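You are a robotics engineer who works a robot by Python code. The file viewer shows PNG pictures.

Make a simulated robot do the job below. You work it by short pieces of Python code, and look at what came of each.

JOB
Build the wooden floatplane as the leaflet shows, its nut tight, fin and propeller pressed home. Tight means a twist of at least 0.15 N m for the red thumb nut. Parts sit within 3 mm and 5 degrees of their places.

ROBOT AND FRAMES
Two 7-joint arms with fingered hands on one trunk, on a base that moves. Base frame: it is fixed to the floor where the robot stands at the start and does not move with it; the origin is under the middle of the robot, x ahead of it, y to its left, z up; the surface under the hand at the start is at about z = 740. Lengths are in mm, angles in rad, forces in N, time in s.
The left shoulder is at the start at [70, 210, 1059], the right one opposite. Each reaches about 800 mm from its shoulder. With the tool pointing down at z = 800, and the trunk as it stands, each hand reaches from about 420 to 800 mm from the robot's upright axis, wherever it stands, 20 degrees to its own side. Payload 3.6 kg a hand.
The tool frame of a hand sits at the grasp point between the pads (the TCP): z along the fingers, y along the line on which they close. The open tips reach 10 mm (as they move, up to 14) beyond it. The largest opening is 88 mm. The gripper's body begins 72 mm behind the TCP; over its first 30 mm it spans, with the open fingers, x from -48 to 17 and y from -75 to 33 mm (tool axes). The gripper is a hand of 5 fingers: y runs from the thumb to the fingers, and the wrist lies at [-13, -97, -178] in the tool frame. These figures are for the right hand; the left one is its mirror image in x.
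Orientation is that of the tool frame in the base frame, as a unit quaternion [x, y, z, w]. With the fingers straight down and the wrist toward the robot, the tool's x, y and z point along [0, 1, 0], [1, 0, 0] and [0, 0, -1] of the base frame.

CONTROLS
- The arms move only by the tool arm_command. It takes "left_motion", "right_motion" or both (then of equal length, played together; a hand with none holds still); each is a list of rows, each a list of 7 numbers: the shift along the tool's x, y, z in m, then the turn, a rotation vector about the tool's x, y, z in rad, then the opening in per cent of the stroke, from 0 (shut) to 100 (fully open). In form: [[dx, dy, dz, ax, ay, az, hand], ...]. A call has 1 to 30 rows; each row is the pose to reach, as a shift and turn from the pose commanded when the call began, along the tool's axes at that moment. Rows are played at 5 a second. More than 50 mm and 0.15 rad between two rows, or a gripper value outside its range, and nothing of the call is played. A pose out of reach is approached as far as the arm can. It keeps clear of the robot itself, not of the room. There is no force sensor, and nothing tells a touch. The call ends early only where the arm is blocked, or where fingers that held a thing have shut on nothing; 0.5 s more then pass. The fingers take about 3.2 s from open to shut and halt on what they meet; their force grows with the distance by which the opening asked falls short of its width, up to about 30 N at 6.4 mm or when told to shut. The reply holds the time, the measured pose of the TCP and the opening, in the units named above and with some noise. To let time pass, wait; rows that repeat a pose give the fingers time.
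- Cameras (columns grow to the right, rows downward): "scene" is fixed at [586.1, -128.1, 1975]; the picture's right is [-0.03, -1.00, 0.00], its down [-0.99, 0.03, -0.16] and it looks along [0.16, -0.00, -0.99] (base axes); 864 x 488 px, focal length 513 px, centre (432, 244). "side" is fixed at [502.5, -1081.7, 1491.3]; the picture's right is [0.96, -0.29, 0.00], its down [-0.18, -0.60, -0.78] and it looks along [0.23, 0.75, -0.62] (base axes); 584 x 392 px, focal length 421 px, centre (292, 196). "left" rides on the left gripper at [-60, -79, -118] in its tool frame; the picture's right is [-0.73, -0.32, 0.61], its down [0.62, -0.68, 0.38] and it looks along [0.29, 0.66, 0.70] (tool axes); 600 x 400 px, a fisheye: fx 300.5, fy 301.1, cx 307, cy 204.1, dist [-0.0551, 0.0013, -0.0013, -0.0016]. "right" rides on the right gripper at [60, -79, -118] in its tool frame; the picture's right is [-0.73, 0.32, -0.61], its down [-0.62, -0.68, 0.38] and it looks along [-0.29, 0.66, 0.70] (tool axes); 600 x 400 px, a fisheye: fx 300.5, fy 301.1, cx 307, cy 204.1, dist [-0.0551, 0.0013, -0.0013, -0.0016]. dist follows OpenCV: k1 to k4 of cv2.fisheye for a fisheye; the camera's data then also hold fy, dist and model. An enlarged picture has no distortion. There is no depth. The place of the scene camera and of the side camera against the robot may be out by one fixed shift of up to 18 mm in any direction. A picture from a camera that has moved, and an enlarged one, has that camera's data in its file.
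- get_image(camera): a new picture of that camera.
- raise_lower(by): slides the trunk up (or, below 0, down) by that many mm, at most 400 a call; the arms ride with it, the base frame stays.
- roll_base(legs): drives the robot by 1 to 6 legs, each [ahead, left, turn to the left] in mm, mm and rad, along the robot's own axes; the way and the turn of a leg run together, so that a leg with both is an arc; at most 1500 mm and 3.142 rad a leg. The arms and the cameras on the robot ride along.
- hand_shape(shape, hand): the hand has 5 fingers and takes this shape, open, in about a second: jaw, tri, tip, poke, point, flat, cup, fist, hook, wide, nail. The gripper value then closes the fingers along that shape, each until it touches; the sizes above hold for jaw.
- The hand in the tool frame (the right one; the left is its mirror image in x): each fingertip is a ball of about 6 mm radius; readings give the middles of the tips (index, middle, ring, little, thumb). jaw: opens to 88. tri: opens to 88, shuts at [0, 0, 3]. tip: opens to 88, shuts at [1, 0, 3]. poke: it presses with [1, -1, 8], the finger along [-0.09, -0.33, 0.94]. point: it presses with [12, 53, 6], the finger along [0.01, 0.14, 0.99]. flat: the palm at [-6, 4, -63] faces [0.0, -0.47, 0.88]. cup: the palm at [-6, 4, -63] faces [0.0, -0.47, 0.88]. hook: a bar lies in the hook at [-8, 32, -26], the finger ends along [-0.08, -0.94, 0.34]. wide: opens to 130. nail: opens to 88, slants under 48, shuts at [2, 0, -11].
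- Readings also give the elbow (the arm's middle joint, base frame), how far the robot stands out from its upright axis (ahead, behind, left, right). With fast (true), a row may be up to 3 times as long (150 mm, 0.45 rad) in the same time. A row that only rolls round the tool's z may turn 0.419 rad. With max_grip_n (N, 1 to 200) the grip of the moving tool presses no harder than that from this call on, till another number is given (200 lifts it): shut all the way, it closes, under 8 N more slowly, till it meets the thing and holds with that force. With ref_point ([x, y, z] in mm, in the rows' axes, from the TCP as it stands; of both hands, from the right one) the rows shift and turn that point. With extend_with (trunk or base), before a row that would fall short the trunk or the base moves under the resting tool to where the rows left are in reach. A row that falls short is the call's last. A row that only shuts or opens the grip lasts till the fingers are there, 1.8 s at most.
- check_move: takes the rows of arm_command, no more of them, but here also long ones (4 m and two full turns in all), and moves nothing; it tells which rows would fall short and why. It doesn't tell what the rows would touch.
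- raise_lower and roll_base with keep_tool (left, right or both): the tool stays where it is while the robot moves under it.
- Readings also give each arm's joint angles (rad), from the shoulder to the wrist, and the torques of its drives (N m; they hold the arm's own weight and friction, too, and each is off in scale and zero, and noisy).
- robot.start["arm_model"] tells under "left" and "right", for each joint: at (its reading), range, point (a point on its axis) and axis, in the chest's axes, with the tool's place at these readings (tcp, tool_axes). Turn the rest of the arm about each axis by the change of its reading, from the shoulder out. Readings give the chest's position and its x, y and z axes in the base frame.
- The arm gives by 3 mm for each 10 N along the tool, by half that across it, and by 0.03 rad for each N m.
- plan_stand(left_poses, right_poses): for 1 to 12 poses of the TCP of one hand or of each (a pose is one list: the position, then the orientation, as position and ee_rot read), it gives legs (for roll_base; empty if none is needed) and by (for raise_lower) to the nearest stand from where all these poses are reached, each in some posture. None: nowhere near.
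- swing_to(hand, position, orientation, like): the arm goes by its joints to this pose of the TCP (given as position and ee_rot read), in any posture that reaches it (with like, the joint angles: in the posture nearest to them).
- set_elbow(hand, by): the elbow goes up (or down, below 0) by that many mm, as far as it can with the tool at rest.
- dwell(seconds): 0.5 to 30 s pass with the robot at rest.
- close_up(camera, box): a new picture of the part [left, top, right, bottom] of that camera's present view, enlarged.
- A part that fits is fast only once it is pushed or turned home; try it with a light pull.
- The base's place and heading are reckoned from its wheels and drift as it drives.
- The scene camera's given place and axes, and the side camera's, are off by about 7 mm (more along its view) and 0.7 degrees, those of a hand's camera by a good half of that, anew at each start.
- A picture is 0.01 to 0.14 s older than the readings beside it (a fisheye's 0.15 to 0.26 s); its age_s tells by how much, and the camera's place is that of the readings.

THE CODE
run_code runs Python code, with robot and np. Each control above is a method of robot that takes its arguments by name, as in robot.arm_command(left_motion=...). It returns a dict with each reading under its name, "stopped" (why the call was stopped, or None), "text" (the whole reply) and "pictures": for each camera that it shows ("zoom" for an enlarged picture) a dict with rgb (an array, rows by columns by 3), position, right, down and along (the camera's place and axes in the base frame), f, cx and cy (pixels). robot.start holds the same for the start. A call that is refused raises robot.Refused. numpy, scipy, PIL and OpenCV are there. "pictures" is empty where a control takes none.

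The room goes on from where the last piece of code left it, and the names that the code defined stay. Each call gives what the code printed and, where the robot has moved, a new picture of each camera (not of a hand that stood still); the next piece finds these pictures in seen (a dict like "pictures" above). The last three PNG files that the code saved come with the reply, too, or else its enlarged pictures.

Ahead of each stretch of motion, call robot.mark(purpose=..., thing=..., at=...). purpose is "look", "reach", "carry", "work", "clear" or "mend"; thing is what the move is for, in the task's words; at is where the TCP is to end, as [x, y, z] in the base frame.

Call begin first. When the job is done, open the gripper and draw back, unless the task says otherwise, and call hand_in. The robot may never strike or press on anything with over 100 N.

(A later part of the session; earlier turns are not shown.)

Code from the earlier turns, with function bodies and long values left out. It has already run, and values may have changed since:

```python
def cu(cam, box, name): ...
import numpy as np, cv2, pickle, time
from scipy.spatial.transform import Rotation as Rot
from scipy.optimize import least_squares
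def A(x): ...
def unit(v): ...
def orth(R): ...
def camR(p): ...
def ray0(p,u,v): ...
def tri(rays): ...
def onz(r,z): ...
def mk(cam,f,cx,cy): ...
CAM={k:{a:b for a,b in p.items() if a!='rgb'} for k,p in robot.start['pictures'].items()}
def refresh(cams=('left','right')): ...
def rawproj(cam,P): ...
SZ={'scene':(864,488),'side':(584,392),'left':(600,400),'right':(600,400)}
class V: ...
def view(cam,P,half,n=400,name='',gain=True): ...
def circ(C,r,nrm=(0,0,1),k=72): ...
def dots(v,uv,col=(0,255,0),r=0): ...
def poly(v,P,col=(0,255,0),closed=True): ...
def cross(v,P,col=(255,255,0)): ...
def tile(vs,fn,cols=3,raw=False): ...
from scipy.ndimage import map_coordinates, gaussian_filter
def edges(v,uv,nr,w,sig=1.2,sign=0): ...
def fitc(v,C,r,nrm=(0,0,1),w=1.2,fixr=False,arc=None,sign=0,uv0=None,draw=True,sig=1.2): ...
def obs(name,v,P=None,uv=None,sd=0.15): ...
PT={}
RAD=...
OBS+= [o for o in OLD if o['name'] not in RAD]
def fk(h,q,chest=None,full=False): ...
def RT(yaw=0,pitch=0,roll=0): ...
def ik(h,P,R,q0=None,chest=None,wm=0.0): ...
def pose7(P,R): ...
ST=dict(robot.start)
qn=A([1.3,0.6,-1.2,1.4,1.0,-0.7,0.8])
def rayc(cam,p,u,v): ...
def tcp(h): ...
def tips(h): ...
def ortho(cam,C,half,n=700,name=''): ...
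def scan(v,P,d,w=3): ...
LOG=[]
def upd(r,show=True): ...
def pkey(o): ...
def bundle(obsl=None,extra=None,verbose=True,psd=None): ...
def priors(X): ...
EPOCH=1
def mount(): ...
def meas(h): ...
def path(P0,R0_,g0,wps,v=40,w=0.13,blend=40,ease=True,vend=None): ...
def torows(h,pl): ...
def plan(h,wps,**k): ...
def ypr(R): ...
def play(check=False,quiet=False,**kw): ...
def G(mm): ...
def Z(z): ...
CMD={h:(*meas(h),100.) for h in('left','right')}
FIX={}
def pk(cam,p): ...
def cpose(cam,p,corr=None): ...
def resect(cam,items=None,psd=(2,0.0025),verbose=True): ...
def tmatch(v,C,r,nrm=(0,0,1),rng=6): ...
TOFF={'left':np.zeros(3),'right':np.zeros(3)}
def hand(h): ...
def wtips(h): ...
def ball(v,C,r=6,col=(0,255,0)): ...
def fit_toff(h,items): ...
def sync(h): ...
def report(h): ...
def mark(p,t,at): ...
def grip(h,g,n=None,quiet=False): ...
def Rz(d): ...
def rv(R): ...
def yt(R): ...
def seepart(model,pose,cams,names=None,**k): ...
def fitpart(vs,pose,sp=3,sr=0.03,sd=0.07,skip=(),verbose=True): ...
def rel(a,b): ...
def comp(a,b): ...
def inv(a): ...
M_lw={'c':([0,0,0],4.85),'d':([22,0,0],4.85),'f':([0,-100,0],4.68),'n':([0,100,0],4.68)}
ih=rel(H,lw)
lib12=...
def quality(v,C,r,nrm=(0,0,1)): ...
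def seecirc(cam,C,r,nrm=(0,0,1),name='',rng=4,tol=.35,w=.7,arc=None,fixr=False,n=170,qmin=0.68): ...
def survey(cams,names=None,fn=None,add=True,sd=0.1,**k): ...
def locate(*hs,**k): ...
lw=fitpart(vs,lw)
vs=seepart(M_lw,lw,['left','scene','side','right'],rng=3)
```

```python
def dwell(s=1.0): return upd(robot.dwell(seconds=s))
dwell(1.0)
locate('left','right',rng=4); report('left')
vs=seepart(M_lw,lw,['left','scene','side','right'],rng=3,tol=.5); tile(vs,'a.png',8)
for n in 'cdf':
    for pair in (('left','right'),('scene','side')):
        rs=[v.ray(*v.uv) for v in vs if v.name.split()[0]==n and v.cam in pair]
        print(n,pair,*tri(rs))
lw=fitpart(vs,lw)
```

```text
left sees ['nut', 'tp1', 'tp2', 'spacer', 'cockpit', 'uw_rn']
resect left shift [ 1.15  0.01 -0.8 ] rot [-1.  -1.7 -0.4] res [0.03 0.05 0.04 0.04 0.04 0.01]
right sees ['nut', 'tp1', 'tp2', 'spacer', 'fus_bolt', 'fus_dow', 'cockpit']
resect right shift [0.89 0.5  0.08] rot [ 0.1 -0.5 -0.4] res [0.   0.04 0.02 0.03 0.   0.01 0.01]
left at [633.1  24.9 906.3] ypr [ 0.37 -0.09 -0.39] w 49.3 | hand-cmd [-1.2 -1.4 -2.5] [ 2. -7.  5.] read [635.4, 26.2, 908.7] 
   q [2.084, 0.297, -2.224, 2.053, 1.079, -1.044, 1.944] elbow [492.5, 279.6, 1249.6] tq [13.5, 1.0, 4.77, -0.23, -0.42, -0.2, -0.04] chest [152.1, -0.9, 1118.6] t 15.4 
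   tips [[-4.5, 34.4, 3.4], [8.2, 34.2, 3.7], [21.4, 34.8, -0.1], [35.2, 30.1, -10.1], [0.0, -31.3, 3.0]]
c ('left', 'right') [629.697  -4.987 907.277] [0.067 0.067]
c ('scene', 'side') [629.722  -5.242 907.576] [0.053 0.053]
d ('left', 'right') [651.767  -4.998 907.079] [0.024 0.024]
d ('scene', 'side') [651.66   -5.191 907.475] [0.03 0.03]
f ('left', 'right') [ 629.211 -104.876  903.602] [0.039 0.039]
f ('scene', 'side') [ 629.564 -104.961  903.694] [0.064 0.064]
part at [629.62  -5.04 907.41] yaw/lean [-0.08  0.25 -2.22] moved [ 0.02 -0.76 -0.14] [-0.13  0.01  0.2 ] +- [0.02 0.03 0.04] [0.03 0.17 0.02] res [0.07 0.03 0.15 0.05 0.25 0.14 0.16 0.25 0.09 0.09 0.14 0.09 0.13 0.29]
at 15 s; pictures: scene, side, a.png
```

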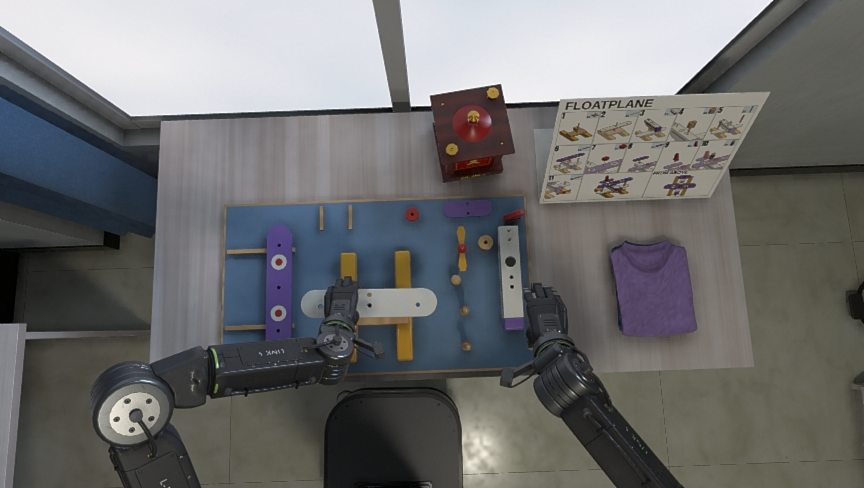

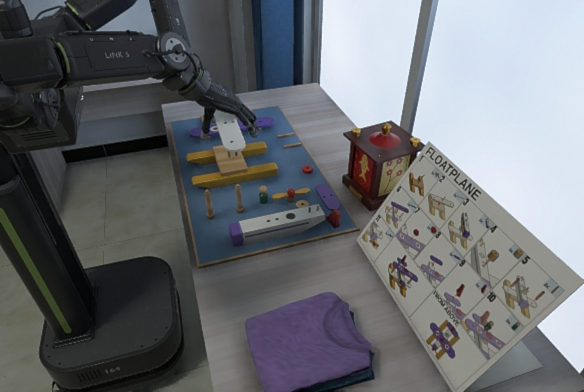

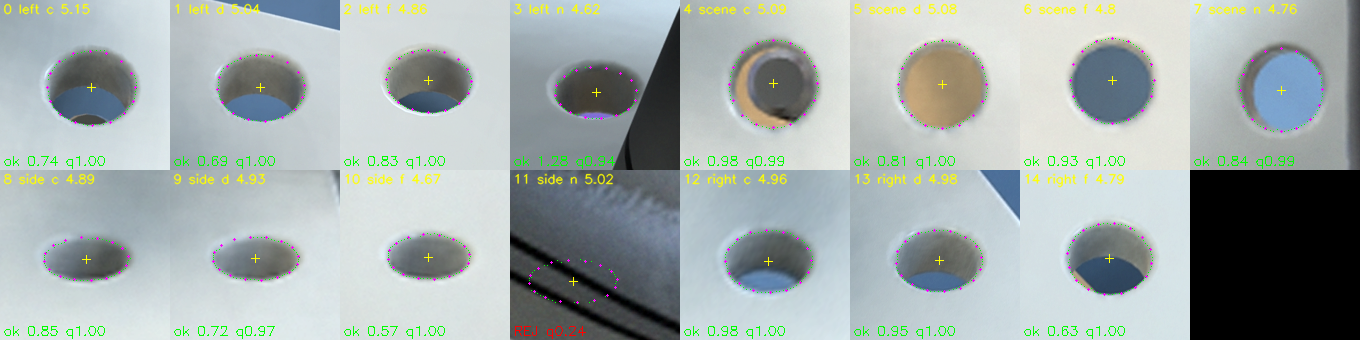

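```python
lib13=r'''
def regrasp(h,part):
    """note the part's present pose against the commanded pose"""
    sync(h); IH[h]=rel(CMD[h][:2],part); return IH[h]
def W(h,P,R,g=None):
    T=comp((A(P),R),inv(IH[h])); return (T[0],T[1],g)
def at(P,z): return A([P[0],P[1],z])
'''
exec(lib13); IH={}
print(regrasp('left',lw)[0])
d=PT['dowel']-PT['bolt']; yaw_p=np.degrees(np.arctan2(d[1],d[0])); B=PT['bolt'].copy()
r=play(left=plan('left',[W('left',at(B,905),Rz(yaw_p)),W('left',at(B,890),Rz(yaw_p))],v=[2,5],w=0.025,blend=0,ease=False))
locate('left','right',rng=3)
lw=comp(hand('left'),IH['left'])
vs=seepart(M_lw,lw,['left','scene','side','right'],rng=3,tol=.5); v2=survey(['scene','side'],['bolt'],add=False,rng=2); tile(vs+v2,'a.png',8)
lw=fitpart([v for v in vs if v.name[0]!='c'],lw)
```

```text
[-29.886  -3.684  -0.954]
EXTRA {"left joints allow a turn about the tool's z of": [0.873, -1.745]}
left at [632.3  25.7 887.9] ypr [ 1.34 -0.32 -2.23] w 49.3 | hand-cmd [-1.   0.2  0.2] [ 7.  0. -1.] read [634.9, 27.1, 888.5] 
   q [2.04, 0.298, -2.25, 2.056, 0.998, -1.03, 2.021] elbow [496.9, 281.2, 1241.1] tq [13.59, 0.99, 4.8, 0.04, -0.44, -0.18, -0.06] chest [152.1, -0.9, 1118.9] t 17.0 
   tips [[-4.5, 34.4, 3.4], [8.2, 34.2, 3.7], [23.1, 33.5, 0.2], [35.2, 30.1, -10.1], [-1.3, -31.1, 2.0]]
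left sees ['nut', 'tp1', 'tp2', 'spacer', 'cockpit', 'bolt', 'uw_rn']
resect left shift [0.93 0.21 0.02] rot [-1.5 -0.5 -1.1] res [0.03 0.03 0.04 0.05 0.02 0.01 0.02]
right sees ['nut', 'tp1', 'tp2', 'spacer', 'fus_bolt', 'fus_dow', 'cockpit', 'bolt']
resect right shift [1.05 0.65 0.13] rot [-0.1 -0.4 -0.4] res [0.   0.05 0.02 0.02 0.01 0.01 0.   0.  ]
part at [631.02  -4.97 890.32] yaw/lean [ 2.09  0.56 -0.24] moved [ 0.72 -0.7   0.31] [-0.05  0.56  1.27] +- [0.02 0.03 0.05] [0.02 0.17 0.02] res [0.03 0.03 0.03 0.09 0.06 0.02 0.07 0.02 0.09 0.16 0.11]
at 17 s; pictures: scene, left, side, a.png
```

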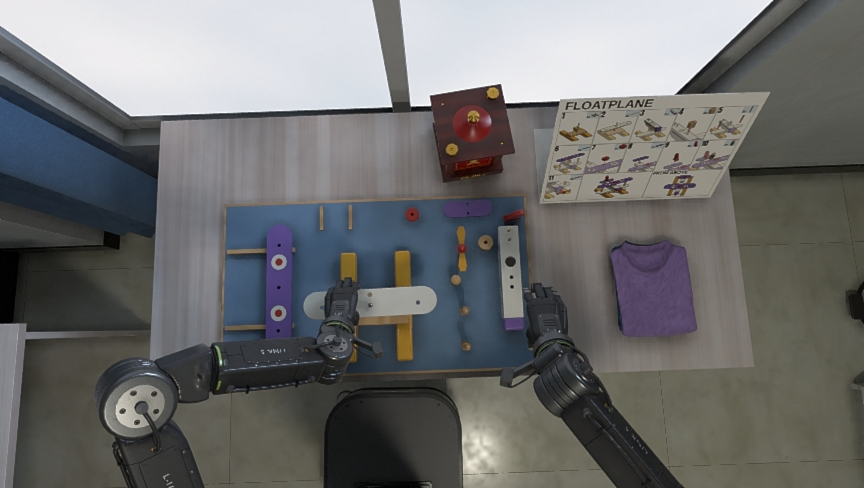

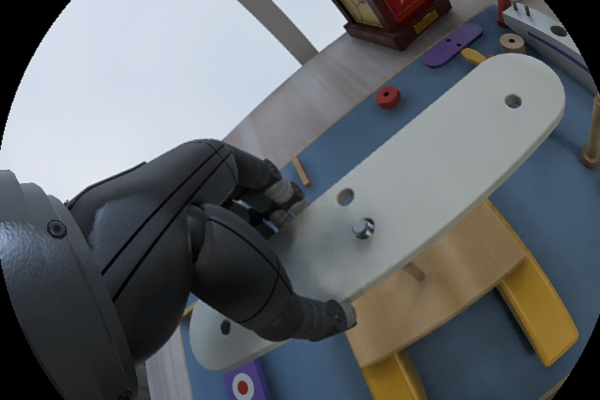

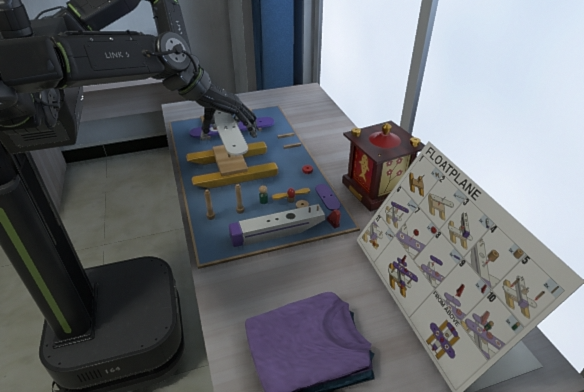

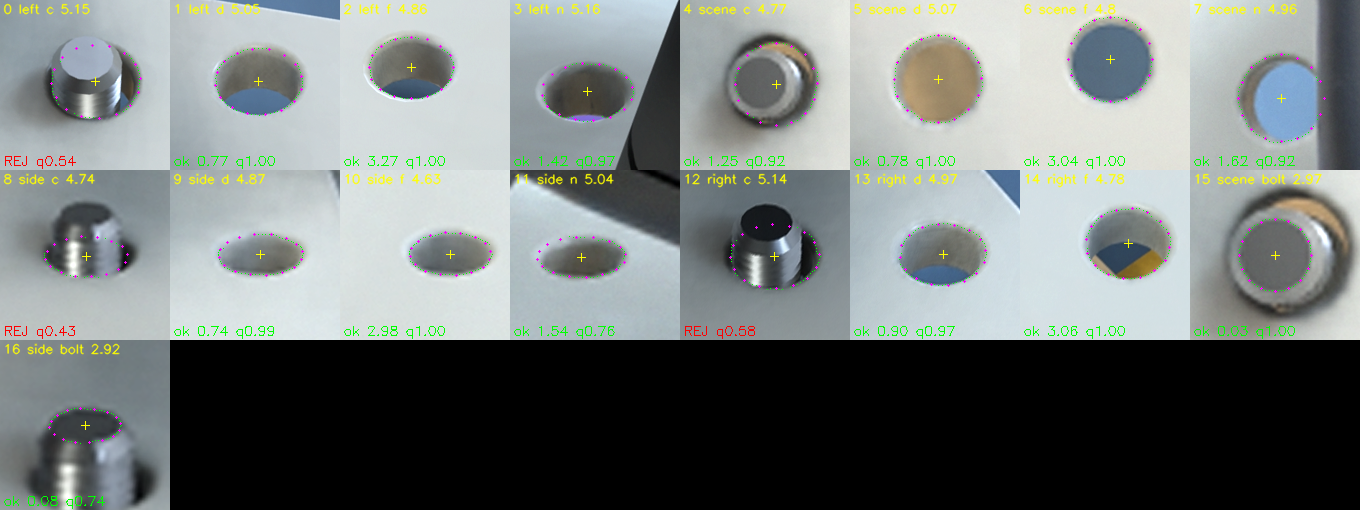

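```python
print(regrasp('left',lw)[0])
r=play(left=plan('left',[W('left',at(B,878),Rz(yaw_p)),W('left',at(B,836),Rz(yaw_p)),W('left',at(B,818),Rz(yaw_p))],v=[10,14,6],blend=0))
locate('left','right',rng=3)
lw=comp(hand('left'),IH['left'])
vs=seepart(M_lw,lw,['left','scene','side','right'],names=['f','n'],rng=4,tol=.5); v2=survey(['scene','side'],['bolt','dowel'],add=False,rng=2); tile(vs+v2,'a.png',8)
lw=fitpart(vs,lw,sr=0.01)
tile([view('side',at(B,840),80,600),view('right',at(B,840),80,600)],'b.png')
```

```text
[-30.614  -2.98   -1.231]
EXTRA {"left joints allow a turn about the tool's z of": [2.967, -1.92]}
left at [631.9  24.4 815.7] ypr [ 0.1  -0.62 -2.85] w 48.8 | hand-cmd [-1.4 -1.8  0.3] [-5.  5. -1.] read [633.9, 26.1, 817.1] 
   q [1.773, 0.326, -2.222, 1.991, 0.749, -1.093, 2.047] elbow [516.8, 287.5, 1164.6] tq [13.6, 0.78, 4.95, 0.95, -0.5, -0.18, -0.04] chest [152.5, -0.2, 1120.1] t 19.2 
   tips [[-4.5, 34.4, 3.4], [8.2, 34.2, 3.7], [23.2, 35.2, 0.0], [35.2, 30.1, -10.1], [0.5, -30.7, 2.4]]
left sees ['nut', 'tp1', 'uw_c', 'bolt', 'uw_rn']
resect left shift [0.96 0.55 1.34] rot [ 0.3 -1.3 -0.3] res [0.18 0.14 0.06 0.05 0.06]
right sees ['nut', 'tp1', 'tp2', 'spacer', 'fus_bolt', 'fus_dow', 'cockpit', 'uw_f', 'bolt', 'dowel']
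resect right shift [0.62 0.64 0.08] rot [ 0.  -0.8 -0.3] res [0.02 0.04 0.03 0.03 0.01 0.02 0.01 0.01 0.08 0.11]
part at [629.79  -4.97 818.69] yaw/lean [0.12 0.2  0.57] moved [-0.22  0.64 -1.2 ] [-0.31 -0.01 -0.77] +- [0.03 0.04 0.05] [0.03 0.57 0.02] res [0.43 0.83 0.2  0.12 0.39 0.69 0.14]
at 19 s; pictures: scene, left, side, a.png, b.png
```

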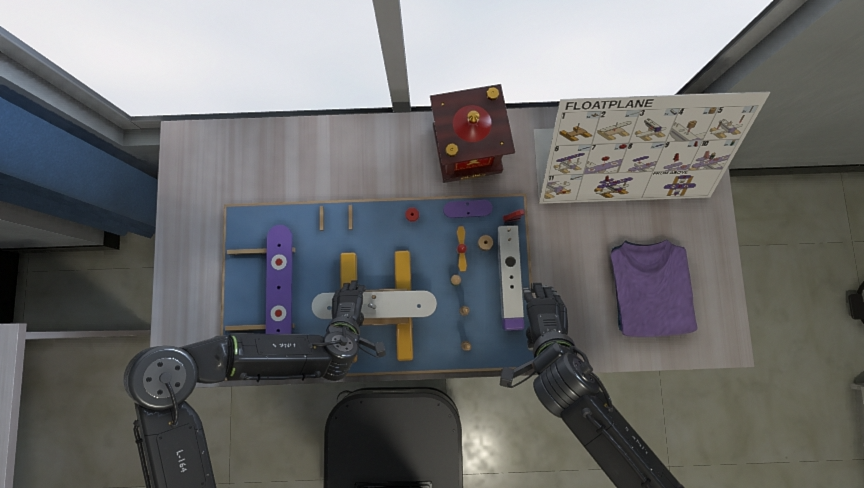

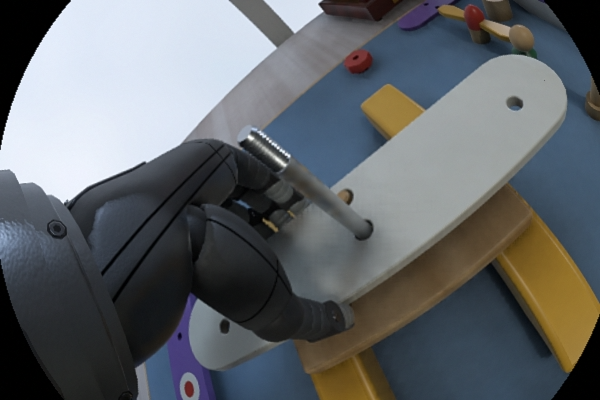

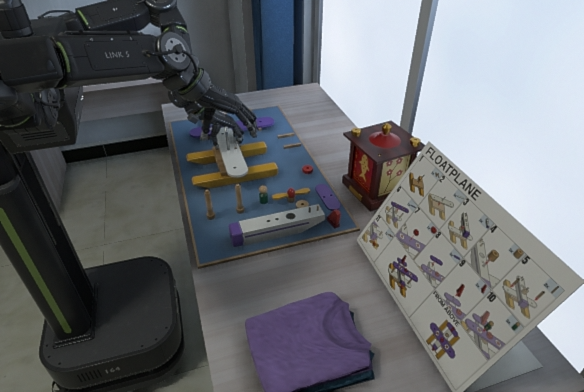

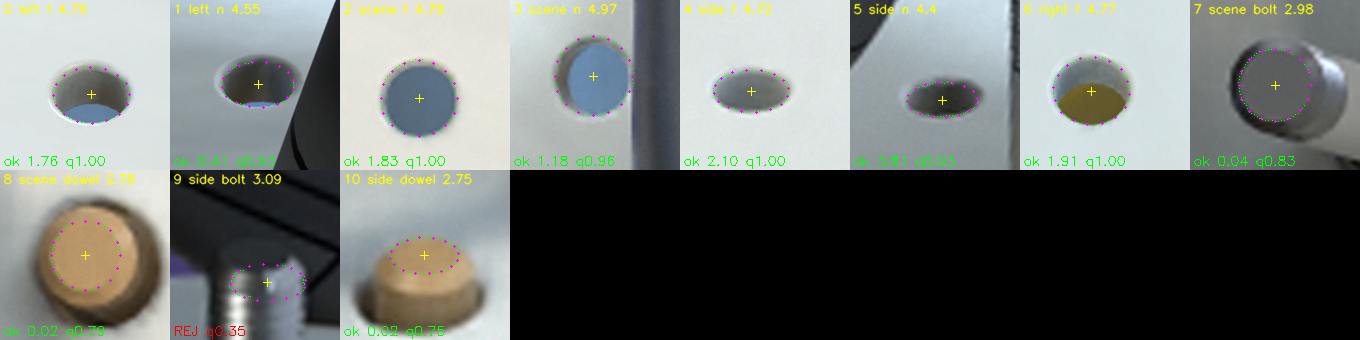

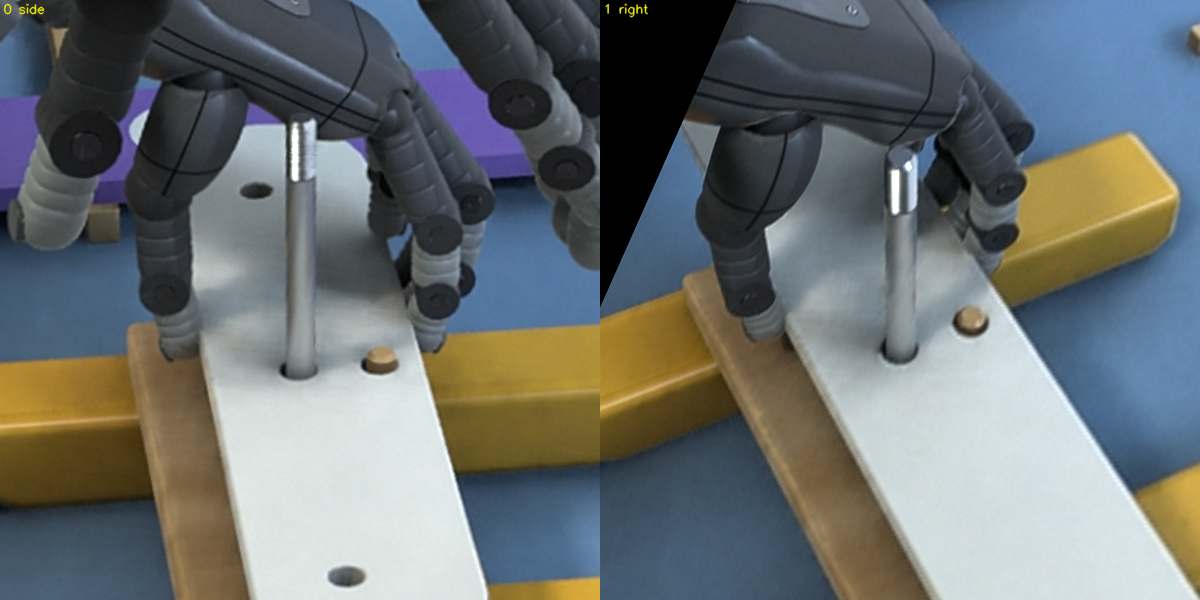

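```python
P,R,g=CMD['left']
r=play(left=plan('left',[(P+[0.4,0.5,-12.5],None,None)],v=7),quiet=True)
mark('clear','lower wing',[640,215,930])
r=grip('left',G(72),quiet=True)
P,R,g=CMD['left']
r=play(left=plan('left',[(P+[0,8,35],None,None),([640,215,930],RT(0),G(74))],v=[20,40],blend=25))
dwell(0.5)
locate('left','right',rng=3)
lw=(at(B,800.5),Rz(yaw_p))
vs=seepart(M_lw,lw,['left','scene','side','right'],names=['f','n'],rng=4,tol=.5); v2=survey(['scene','side'],['bolt','dowel'],add=False,rng=2); tile(vs+v2,'a.png',8)
lw=fitpart(vs,lw,sr=0.01)
```

```text
EXTRA {"left joints allow a turn about the tool's z of": [1.222, -1.92]}
EXTRA {"left joints allow a turn about the tool's z of": [1.222, -1.92]}
EXTRA {"left joints allow a turn about the tool's z of": [2.269, -1.571]}
left at [640.3 217.7 930.8] ypr [-0.14  0.27 -0.27] w 75.4 | hand-cmd [0.3 2.7 0.8] [-5.  5. -2.] read [642.9, 217.1, 933.3] 
   q [2.037, 1.051, -2.138, 2.194, 1.026, -1.061, 1.314] elbow [382.9, 463.2, 1182.1] tq [11.16, -2.78, 5.69, 0.63, -0.3, 0.05, -0.1] chest [153.0, 0.2, 1118.1] t 24.0 
   tips [[-4.6, 42.5, 3.8], [9.0, 42.9, 4.3], [23.4, 43.1, -0.5], [35.6, 42.8, -13.0], [-0.4, -44.0, 3.2]]
left sees ['nut', 'tp1', 'tp2', 'uw_c', 'uw_f', 'dowel', 'uw_n', 'uw_rf', 'uw_rn']
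resect left shift [ 1.21 -1.02 -0.13] rot [-2.1 -1.3 -0.7] res [0.05 0.03 0.09 0.17 0.13 0.19 0.43 0.17 0.17]
right sees ['nut', 'tp1', 'tp2', 'spacer', 'fus_bolt', 'fus_dow', 'cockpit', 'uw_f', 'dowel']
resect right shift [0.21 0.15 1.12] rot [ 1.1 -1.6  1.3] res [0.03 0.03 0.02 0.03 0.01 0.01 0.01 0.01 0.03]
part at [629.8  -4.4 799.5] yaw/lean [ 0.67 -0.    0.1 ] moved [-0.55 -0.   -1.  ] [-0.1  -0.   -0.29] +- [0.03 0.04 0.06] [0.03 0.57 0.02] res [0.19 0.19 0.09 0.18 0.12 0.05 0.15]
at 25 s; pictures: scene, left, side, a.png
```

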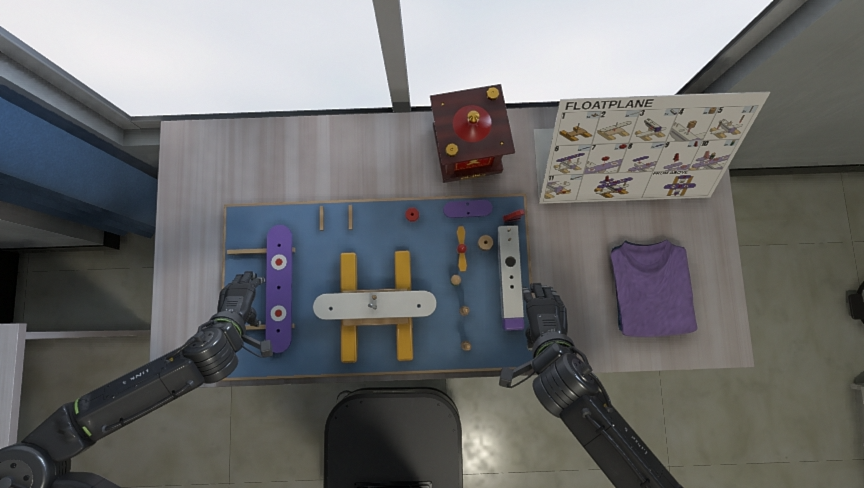

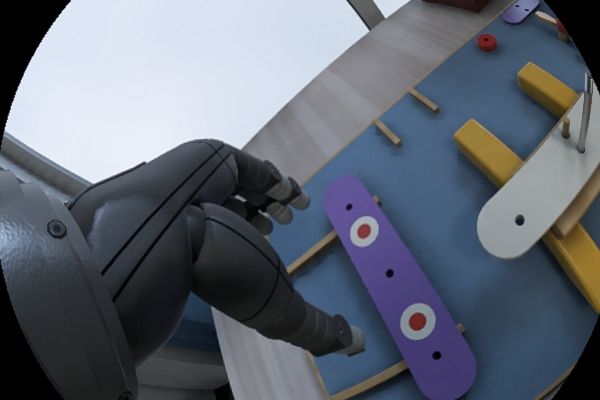

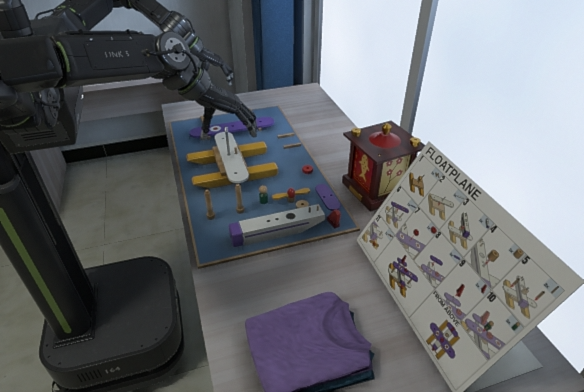

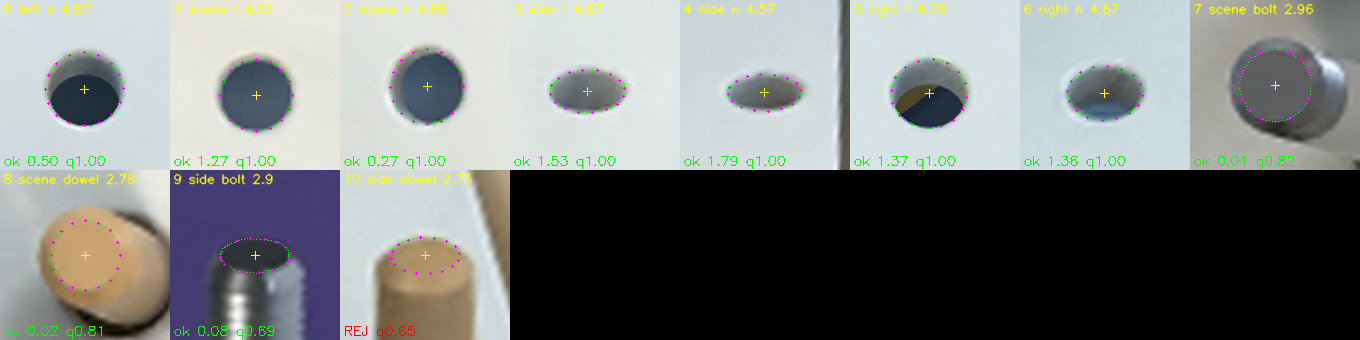

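```python
lib14=r'''
def sample(prims,pose,o,step=2.0):
    """3D points and tangents on the primitives' outlines, as seen from o"""
    P=[];T=[];I=[]; p0,R=pose
    for i,pr in enumerate(prims):
        if pr[0] in('line','cyl'):
            a=p0+R@A(pr[1]); b=p0+R@A(pr[2]); n=pr[-1] if isinstance(pr[-1],int) else 12; t=unit(b-a); q=a+np.outer((np.arange(n)+.5)/n,b-a)
            if pr[0]=='cyl':
                e=o-a; e=e-t*(e@t); dd=np.linalg.norm(e); e/=dd; s=np.cross(t,e); r=pr[3]; k=r/dd
                q=np.r_[q+r*(k*e+np.sqrt(1-k*k)*s),q+r*(k*e-np.sqrt(1-k*k)*s)]
            P.append(q);T.append(np.tile(t,(len(q),1)))
        else:
            c=p0+R@A(pr[1]); nr=unit(o-c) if pr[0]=='ball' else R@A(pr[3] if len(pr)>3 and pr[3] is not None else [0,0,1])
            e=o-c; e=e-nr*(e@nr)
            e=unit(e) if np.linalg.norm(e)>1e-3 else unit(np.cross(nr,[0.3,1,0.1]))
            s=np.cross(nr,e); side=pr[4] if len(pr)>4 else 0
            t=np.arange(36)*2*np.pi/36 if side==0 else np.linspace(-1.35,1.35,18)+(0 if side>0 else np.pi)
            q=c+pr[2]*(np.outer(np.cos(t),e)+np.outer(np.sin(t),s)); P.append(q); T.append(-np.outer(np.sin(t),e)+np.outer(np.cos(t),s))
        I+= [i]*len(q)
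    return np.concatenate(P),np.concatenate(T),np.array(I)
def fitmodel(vs,prims,pose,ws=(2,1.2,.6,.4),sp=3,sr=.03,par=None,spar=1.5,verbose=True,minst=2.0):
    """prims: list, or function(par,v) -> list"""
    fp=prims if callable(prims) else (lambda p,v:prims); par0=A([] if par is None else par); x=np.zeros(6+len(par0))
    gp=lambda x:(pose[0]+x[:3],Rot.from_rotvec(x[3:6]).as_matrix()@pose[1])
    cp=[v.pose() for v in vs]
    def pj(k,P): q=(P-cp[k][0])@cp[k][1]; return vs[k].c+vs[k].f*q[:,:2]/q[:,2:]
    for v in vs:
        if not hasattr(v,'g'): v.g=np.gradient(gaussian_filter(v.img.astype(float),(1.5,1.5,0)),axis=(0,1))
    for w in ws:
        D=[]
        for k,v in enumerate(vs):
            P,T,I=sample(fp(par0+x[6:],v),gp(x),cp[k][0]); uv=pj(k,P); t=pj(k,P+.1*T)-uv; t/=np.linalg.norm(t,axis=1)[:,None]+1e-12; nr=np.c_[t[:,1],-t[:,0]]
            ppm=v.f/np.linalg.norm(P-cp[k][0],axis=1); ep,st=edges(v,uv,nr,max(1.75,w*ppm.mean()))
            xi=np.clip(np.round(ep[:,0]).astype(int),0,v.n-1); yi=np.clip(np.round(ep[:,1]).astype(int),0,v.n-1); gy,gx=v.g
            gn=np.linalg.norm(gx[yi,xi]*nr[:,:1]+gy[yi,xi]*nr[:,1:],axis=1); gt=np.linalg.norm(gx[yi,xi]*t[:,:1]+gy[yi,xi]*t[:,1:],axis=1)
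            ok=(st>minst)&(gt<.35*gn)&(ep.min(1)>3)&(ep.max(1)<v.n-4)
            D.append((ep,nr,ppm,ok,I))
        c=max(.12,w*.25)
        def rs(x):
            return [(((pj(k,sample(fp(par0+x[6:],v),gp(x),cp[k][0])[0])-D[k][0])*D[k][1]).sum(1)/D[k][2]) for k,v in enumerate(vs)]
        def f(x):
            r=np.concatenate([a[d[3]] for a,d in zip(rs(x),D)])
            return np.r_[np.sign(r)*c*np.sqrt(np.log1p((r/c)**2))/.2,x[:3]/sp,x[3:6]/sr,x[6:]/spar]
        s=least_squares(f,x,x_scale=np.r_[1,1,1,.01,.01,.01,np.ones(len(par0))],max_nfev=15); x=s.x
    sg=np.sqrt(np.diag(np.linalg.inv(s.jac.T@s.jac))); out=gp(x); info=[]
    for k,(v,r) in enumerate(zip(vs,rs(x))):
        v.ov=v.img.copy(); good=D[k][3]&(np.abs(r)<.3); uv=pj(k,sample(fp(par0+x[6:],v),out,cp[k][0])[0])
        dots(v,uv[good],(0,255,0),1); dots(v,uv[~good],(255,0,255),1); info.append(f'{v.cam}:{good.sum()}/{len(r)} {np.sqrt(np.mean(r[good]**2)):.2f}')
    if verbose: print('model at',out[0].round(2),'yaw/lean',yt(out[1]),'moved',x[:3].round(2),np.degrees(x[3:6]).round(2),'+-',sg[:3].round(2),np.degrees(sg[3:6]).round(2),*info,'' if par is None else f'par {(par0+x[6:]).round(2)} +- {sg[6:].round(2)}')
    return out if par is None else (out,par0+x[6:])
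def play(check=False,quiet=False,settle=0,**kw):
    pl={h:kw.pop(h) for h in('left','right') if h in kw}; n=max(len(p) for p in pl.values())
    for h in pl: pl[h]=pl[h]+[pl[h][-1]]*(n-len(pl[h]))
    args={h+'_motion':torows(h,pl[h]) for h in pl}
    if check:
        r=robot.check_move(**args); print(n,'rows:',r['text']); return r
    r=robot.arm_command(**args,**kw)
    extra={k:v for k,v in r.items() if k not in robot.start and 'allow a turn' not in k}
    if extra: print('EXTRA',extra)
    upd(r)
    if settle and not r['stopped']: dwell(settle)
    for h in pl:
        CMD[h]=pl[h][-1]
        if not quiet: report(h)
    if r['stopped']: raise RuntimeError(r['text'])
    return r
'''
exec(lib14)
FIX.clear(); bundle(extra=priors,verbose=['bolt','dowel','fus_bolt','cockpit','uw_n','uw_c'])
def P_fus(p,v):
    w,xf,xr,p1,p2,hp,h=p
    L=[('line',[xf+2,w,0],[xr-2,w,0],40),('line',[xf+2,-w,0],[xr-2,-w,0],40),('line',[xr,-w+1,0],[xr,w-1,0],14),('line',[xf,-w+1,0],[xf,w-1,0],14),
       ('circ',[0,0,0],4.75),('circ',[22,0,0],4.75),('circ',[58,0,0],12.72),('cyl',[p1,0,2],[p1,0,hp-2],3.0,8),('cyl',[p2,0,2],[p2,0,hp-2],3.0,8),('circ',[p1,0,hp],1.8),('circ',[p2,0,hp],1.8)]
    if v.cam=='side': L.append(('line',[xf+2,-w,-h],[60,-w,-h],20))
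    return L
d=PT['cockpit']-PT['fus_bolt']; fus=(PT['fus_bolt'].copy(),Rz(np.degrees(np.arctan2(d[1],d[0]))))
vs=[view(c,fus[0]+[dx,0,-8],65,520) for dx in(-25,95) for c in('scene','side','right')]
fus,pf=fitmodel(vs,P_fus,fus,par=[23,-70,139,108,130,16,44],ws=(3,2,1,.5,.3))
tile(vs,'a.png',3)
```

```text
scene [ 7.08 -0.64  4.79] [  0.   -3.7 -11. ] +- [2.29 2.01 2.8 ] [1.3 2.  3.1]
side [-1.88 -1.94 -1.43] [-1.6 -3.7  3. ] +- [4.   3.05 2.27] [1.7 2.6 2.1]
left [-0.26  1.57  3.55] [ 7.6 -3.4 -2.2] +- [1.75 1.34 2.  ] [2.2 1.9 2.6]
right [-1.51 -1.33 -5.28] [-2.9 -4.5  1.9] +- [1.88 1.59 2.23] [2.2 2.  2.5]
fus_bolt   [ 670.35 -318.54  791.27] [1.7 0.9 2.8] sc0.02 si0.04 ri0.00 le0.06 ri0.02 ri0.01 ri0.01 ri0.00 ri0.01 ri0.01 ri0.01
cockpit    [ 728.34 -317.57  791.27] [1.7 1.  2.8] sc0.02 si0.05 ri0.01 le0.03 ri0.02 ri0.01 le0.06 ri0.00 le0.04 ri0.01 le0.03 ri0.00 ri0.01 ri0.01
uw_c       [681.37 224.81 766.82] [0.7 0.8 2.8] sc0.02 si0.01 ri0.06 le0.03 le0.05 ri0.03 ri0.05 le0.03 le0.02
bolt       [630.17  -4.05 895.44] [0.9 0.7 2.7] sc0.02 si0.03 le0.06 ri0.02 ri0.01 ri0.02 le0.01 ri0.01 le0.04 ri0.06
dowel      [652.17  -3.69 822.09] [0.9 0.8 2.7] sc0.02 si0.07 ri0.03 le0.07 ri0.04 ri0.08 le0.03 ri0.02
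uw_n       [581.37 223.04 767.36] [0.7 0.8 3.3] sc0.00 le0.00
median res 0.024 max 0.17 nut left cost 52.8 n 348
epochs [ 0.489 -0.001  0.001] pose pert rms 0.671 0.77
model at [ 670.36 -318.62  791.35] yaw/lean [0.97 0.02 0.02] moved [ 0.01 -0.09  0.07] [-0.02  0.02  0.01] +- [0.02 0.01 0.03] [0.07 0.03 0.01] scene:128/320 0.07 side:141/340 0.12 right:148/320 0.06 scene:154/320 0.06 side:166/340 0.07 right:197/320 0.07 par [ 22.02 -70.08 142.   108.96 130.95  16.06  44.  ] +- [0.02 0.05 0.05 0.04 0.04 0.06 0.11]
at 25 s; pictures: a.png
```

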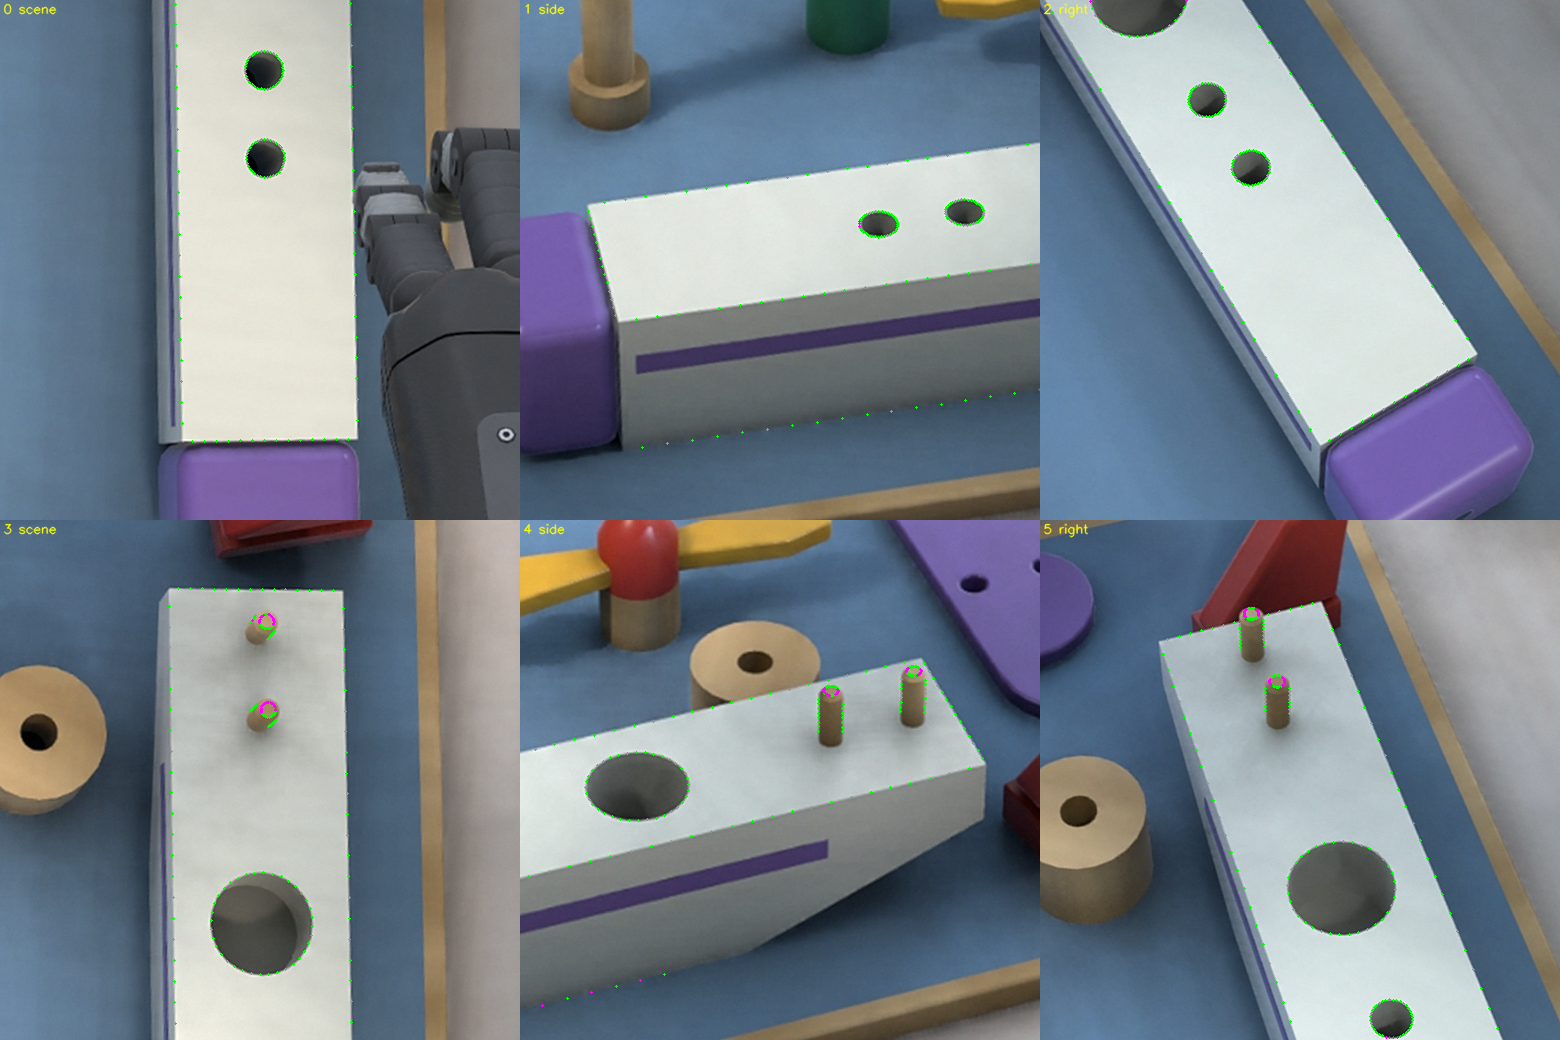

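```python
pf=A([22,-70,142,109,131,16,44]); MAT=747.35
# strut frame: origin at upper shoulder centre
def P_strut(p,v):
    r,h1,h2=p
    return [('cyl',[0,0,-65],[0,0,-1],r,24),('circ',[0,0,0],r),('cyl',[0,0,1],[0,0,h1],4.0,5),('circ',[0,0,h1],4.0,None,1),('circ',[0,0,h2],2.4)]
allv=[]; ST_={}
for n,c in (('A',[538.3,-211,828.5]),('B',[618.2,-209.7,828.5])):
    vs=[view(cm,A(c)-Z(28),48,420,n) for cm in('scene','side','right')]
    ST_[n],ps=fitmodel(vs,P_strut,(A(c),np.eye(3)),par=[7,4.8,6.4],ws=(2.5,1.5,1,.5,.3),spar=.5); allv+=vs
def P_sp(p,v):
    r,h=p
    return [('circ',[0,0,0],r),('circ',[0,0,0],4.68),('cyl',[0,0,-h+1],[0,0,-1],r,10),('circ',[0,0,-h],r,None,1)]
vs=[view(cm,PT['spacer']-Z(12),30,420,'spacer') for cm in('scene','side','right')]
spc,pp=fitmodel(vs,P_sp,(PT['spacer'],np.eye(3)),par=[17,28]); allv+=vs
def P_pil(p,v):
    r,h,rb,hb=p
    return [('cyl',[0,0,1],[0,0,h-1],r,10),('circ',[0,0,0],r,None,1),('circ',[0,0,h],r,None,1),('ball',[0,0,hb],rb)]
c=A([689.5,-188.5,MAT])
vs=[view(cm,c+Z(26),36,420,'pilot') for cm in('scene','side','right')]
pil,ppil=fitmodel(vs,P_pil,(c,np.eye(3)),par=[12,26,11.5,44],ws=(4,2.5,1.5,1,.5,.3),sr=0.002,spar=3); allv+=vs
tile(allv[:6],'a.png',3); tile(allv[6:],'b.png',3)
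```

```text
model at [ 538.52 -210.87  828.73] yaw/lean [-0.   -0.24 -0.42] moved [0.22 0.13 0.23] [ 0.42 -0.24  0.  ] +- [0.03 0.03 0.16] [0.13 0.06 1.72] scene:129/148 0.10 side:80/148 0.12 right:97/148 0.15 par [7.01 2.98 6.94] +- [0.02 0.18 0.18]
model at [ 618.61 -209.54  828.5 ] yaw/lean [ 0.    0.1  -0.05] moved [ 0.41  0.16 -0.  ] [0.05 0.1  0.  ] +- [0.03 0.03 0.21] [0.06 0.05 1.72] scene:132/148 0.08 side:79/148 0.14 right:69/148 0.12 par [7.02 3.01 7.04] +- [0.02 0.22 0.22]
model at [ 777.48 -263.68  775.27] yaw/lean [ 0.    0.15 -0.04] moved [-0.01  0.   -0.02] [0.04 0.15 0.  ] +- [0.03 0.02 0.05] [0.12 0.15 1.72] scene:105/110 0.06 side:77/110 0.08 right:106/110 0.06 par [16.95 27.85] +- [0.02 0.19]
model at [ 688.84 -190.33  747.99] yaw/lean [-0.    0.01  0.02] moved [-0.66 -1.83  0.64] [-0.02  0.01 -0.  ] +- [0.05 0.05 0.24] [0.08 0.08 0.11] scene:77/92 0.08 side:68/92 0.11 right:80/92 0.09 par [11.9  27.11 11.43 42.22] +- [0.04 0.24 0.02 0.25]
at 25 s; pictures: a.png, b.png
```

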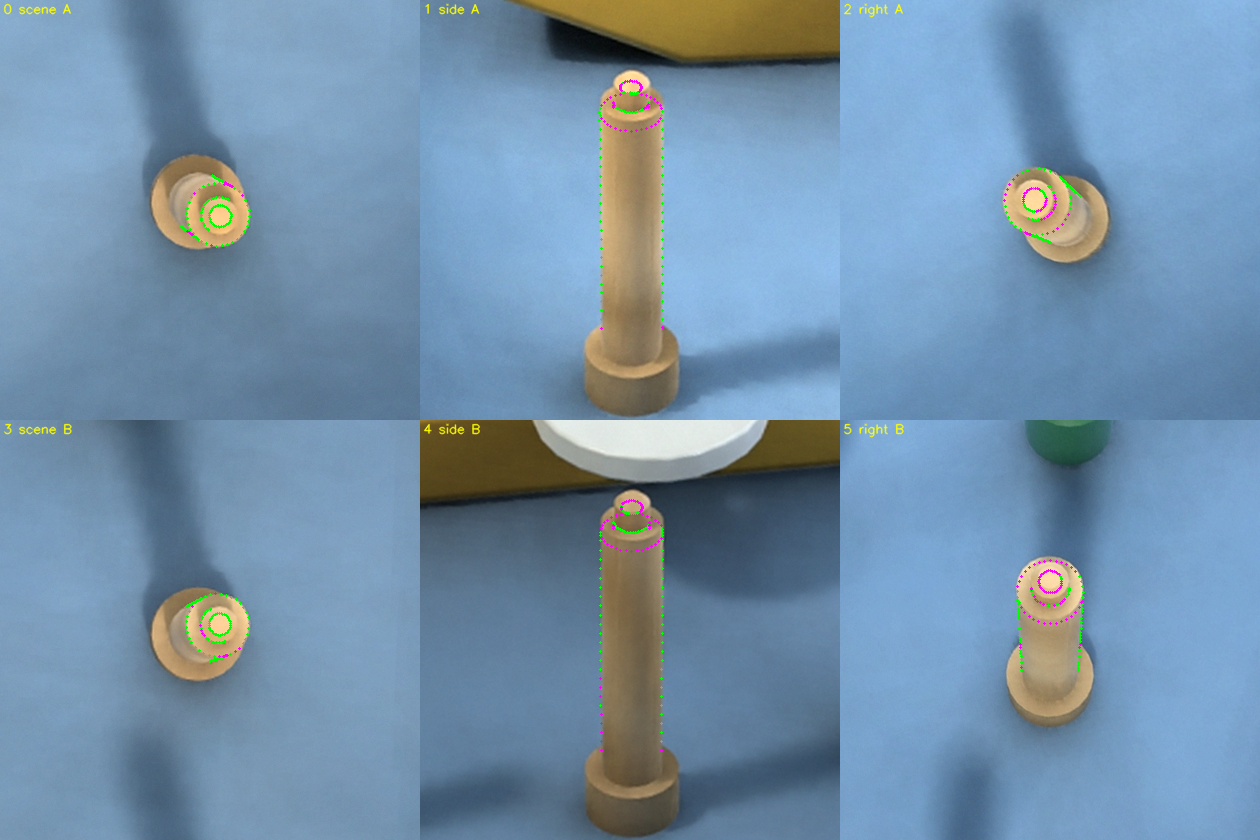

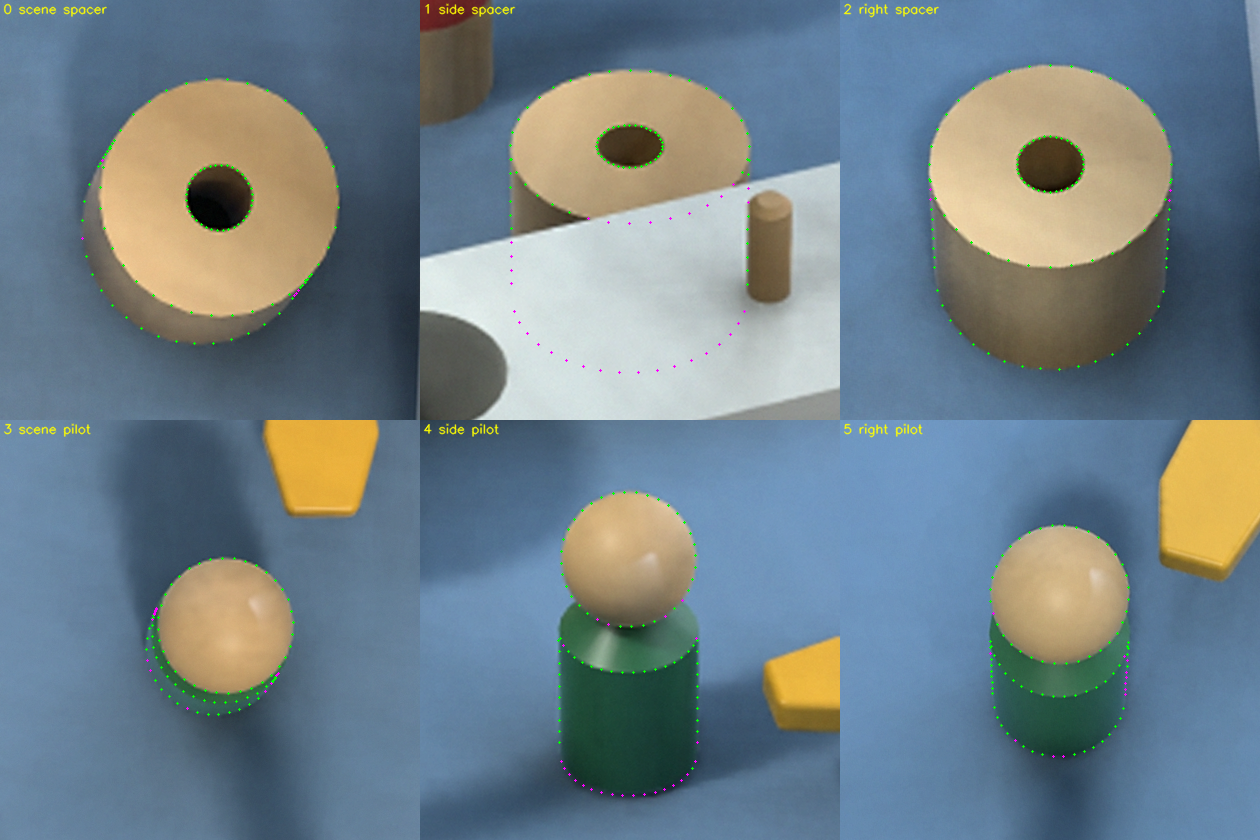

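```python
allv=[]
for n in 'AB':
    c=at(ST_[n][0],831.4)
    vs=[view(cm,A(c)-Z(28),48,420,n) for cm in('scene','side','right')]
    ST_[n],ps=fitmodel(vs,P_strut,(A(c),np.eye(3)),par=[7,5,6.5],ws=(1,.7,.5,.3),spar=.5); allv+=vs
tile(allv,'a.png',3)
yaw_f=yt(fus[1])[0]; Pg=fus[0]+fus[1]@A([3,0,-8]); Rg=RT(90+yaw_f)
q0=A(ST['right_joint angles'])
for seed in (qn,A([1.8,.6,-2.3,1.6,1.3,-1.3,-0.5]),q0):
    q,e,m=ik('right',at(Pg,880),Rg,q0=seed,wm=3); print(q,e,m,fk('right',q,full=True)[2][3])
q,e,m=ik('right',at(Pg,880),Rg,q0=qn,wm=3)
for t in np.linspace(0,1,9):
    p,R,J,_=fk('right',q0+(q-q0)*t,full=True); print(round(t,2),p.round(),ypr(R).round(),J[3].round(),J[5].round())
```

```text
model at [ 538.58 -210.77  831.47] yaw/lean [-0.   -0.12 -0.19] moved [0.06 0.1  0.07] [ 0.19 -0.12 -0.  ] +- [0.02 0.02 0.08] [0.11 0.05 1.72] scene:127/148 0.11 side:107/148 0.09 right:135/148 0.09 par [6.99 5.36 7.01] +- [0.02 0.11 0.11]
model at [ 618.55 -209.44  831.38] yaw/lean [ 0.   -0.01  0.17] moved [-0.05  0.1  -0.02] [-0.17 -0.01  0.  ] +- [0.02 0.02 0.08] [0.06 0.05 1.72] scene:141/148 0.08 side:104/148 0.15 right:126/148 0.06 par [7.01 5.39 7.03] +- [0.02 0.11 0.11]
[ 1.654  1.016 -1.912  1.284  2.362 -1.24  -1.539] 0.05288274992362443 0.1740575939278839 [ 405.552 -455.845 1124.842]
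[ 1.661  1.015 -1.923  1.284  2.368 -1.237 -1.542] 0.05152408009106257 0.17679632064004935 [ 405.756 -455.666 1125.799]
[-1.142  2.286  0.586  1.285  2.815 -1.096 -1.79 ] 0.2508229148890331 0.010000000000000231 [ 424.522 -430.376 1185.888]
0.0 [ 598. -306. 1052.] [-0. -0.  0.] [ 255. -468. 1283.] [ 500. -318. 1229.]
0.12 [ 590. -372. 1037.] [-0.  2.  2.] [ 227. -491. 1243.] [ 501. -391. 1218.]
0.25 [ 581. -410. 1004.] [5. 5. 6.] [ 217. -507. 1198.] [ 504. -448. 1187.]
0.38 [ 580. -419.  962.] [14.  6. 11.] [ 225. -516. 1153.] [ 516. -483. 1143.]
0.5 [ 587. -405.  922.] [27.  5. 15.] [ 249. -516. 1117.] [ 541. -494. 1098.]
0.62 [ 602. -378.  891.] [43.  2. 16.] [ 285. -510. 1094.] [ 575. -484. 1061.]
0.75 [ 622. -348.  872.] [59. -2. 13.] [ 327. -497. 1087.] [ 614. -462. 1040.]
0.88 [ 646. -326.  868.] [75. -3.  7.] [ 370. -478. 1098.] [ 653. -436. 1038.]
1.0 [ 673. -319.  880.] [91.  0. -0.] [ 406. -456. 1125.] [ 688. -415. 1058.]
at 25 s; pictures: a.png
```

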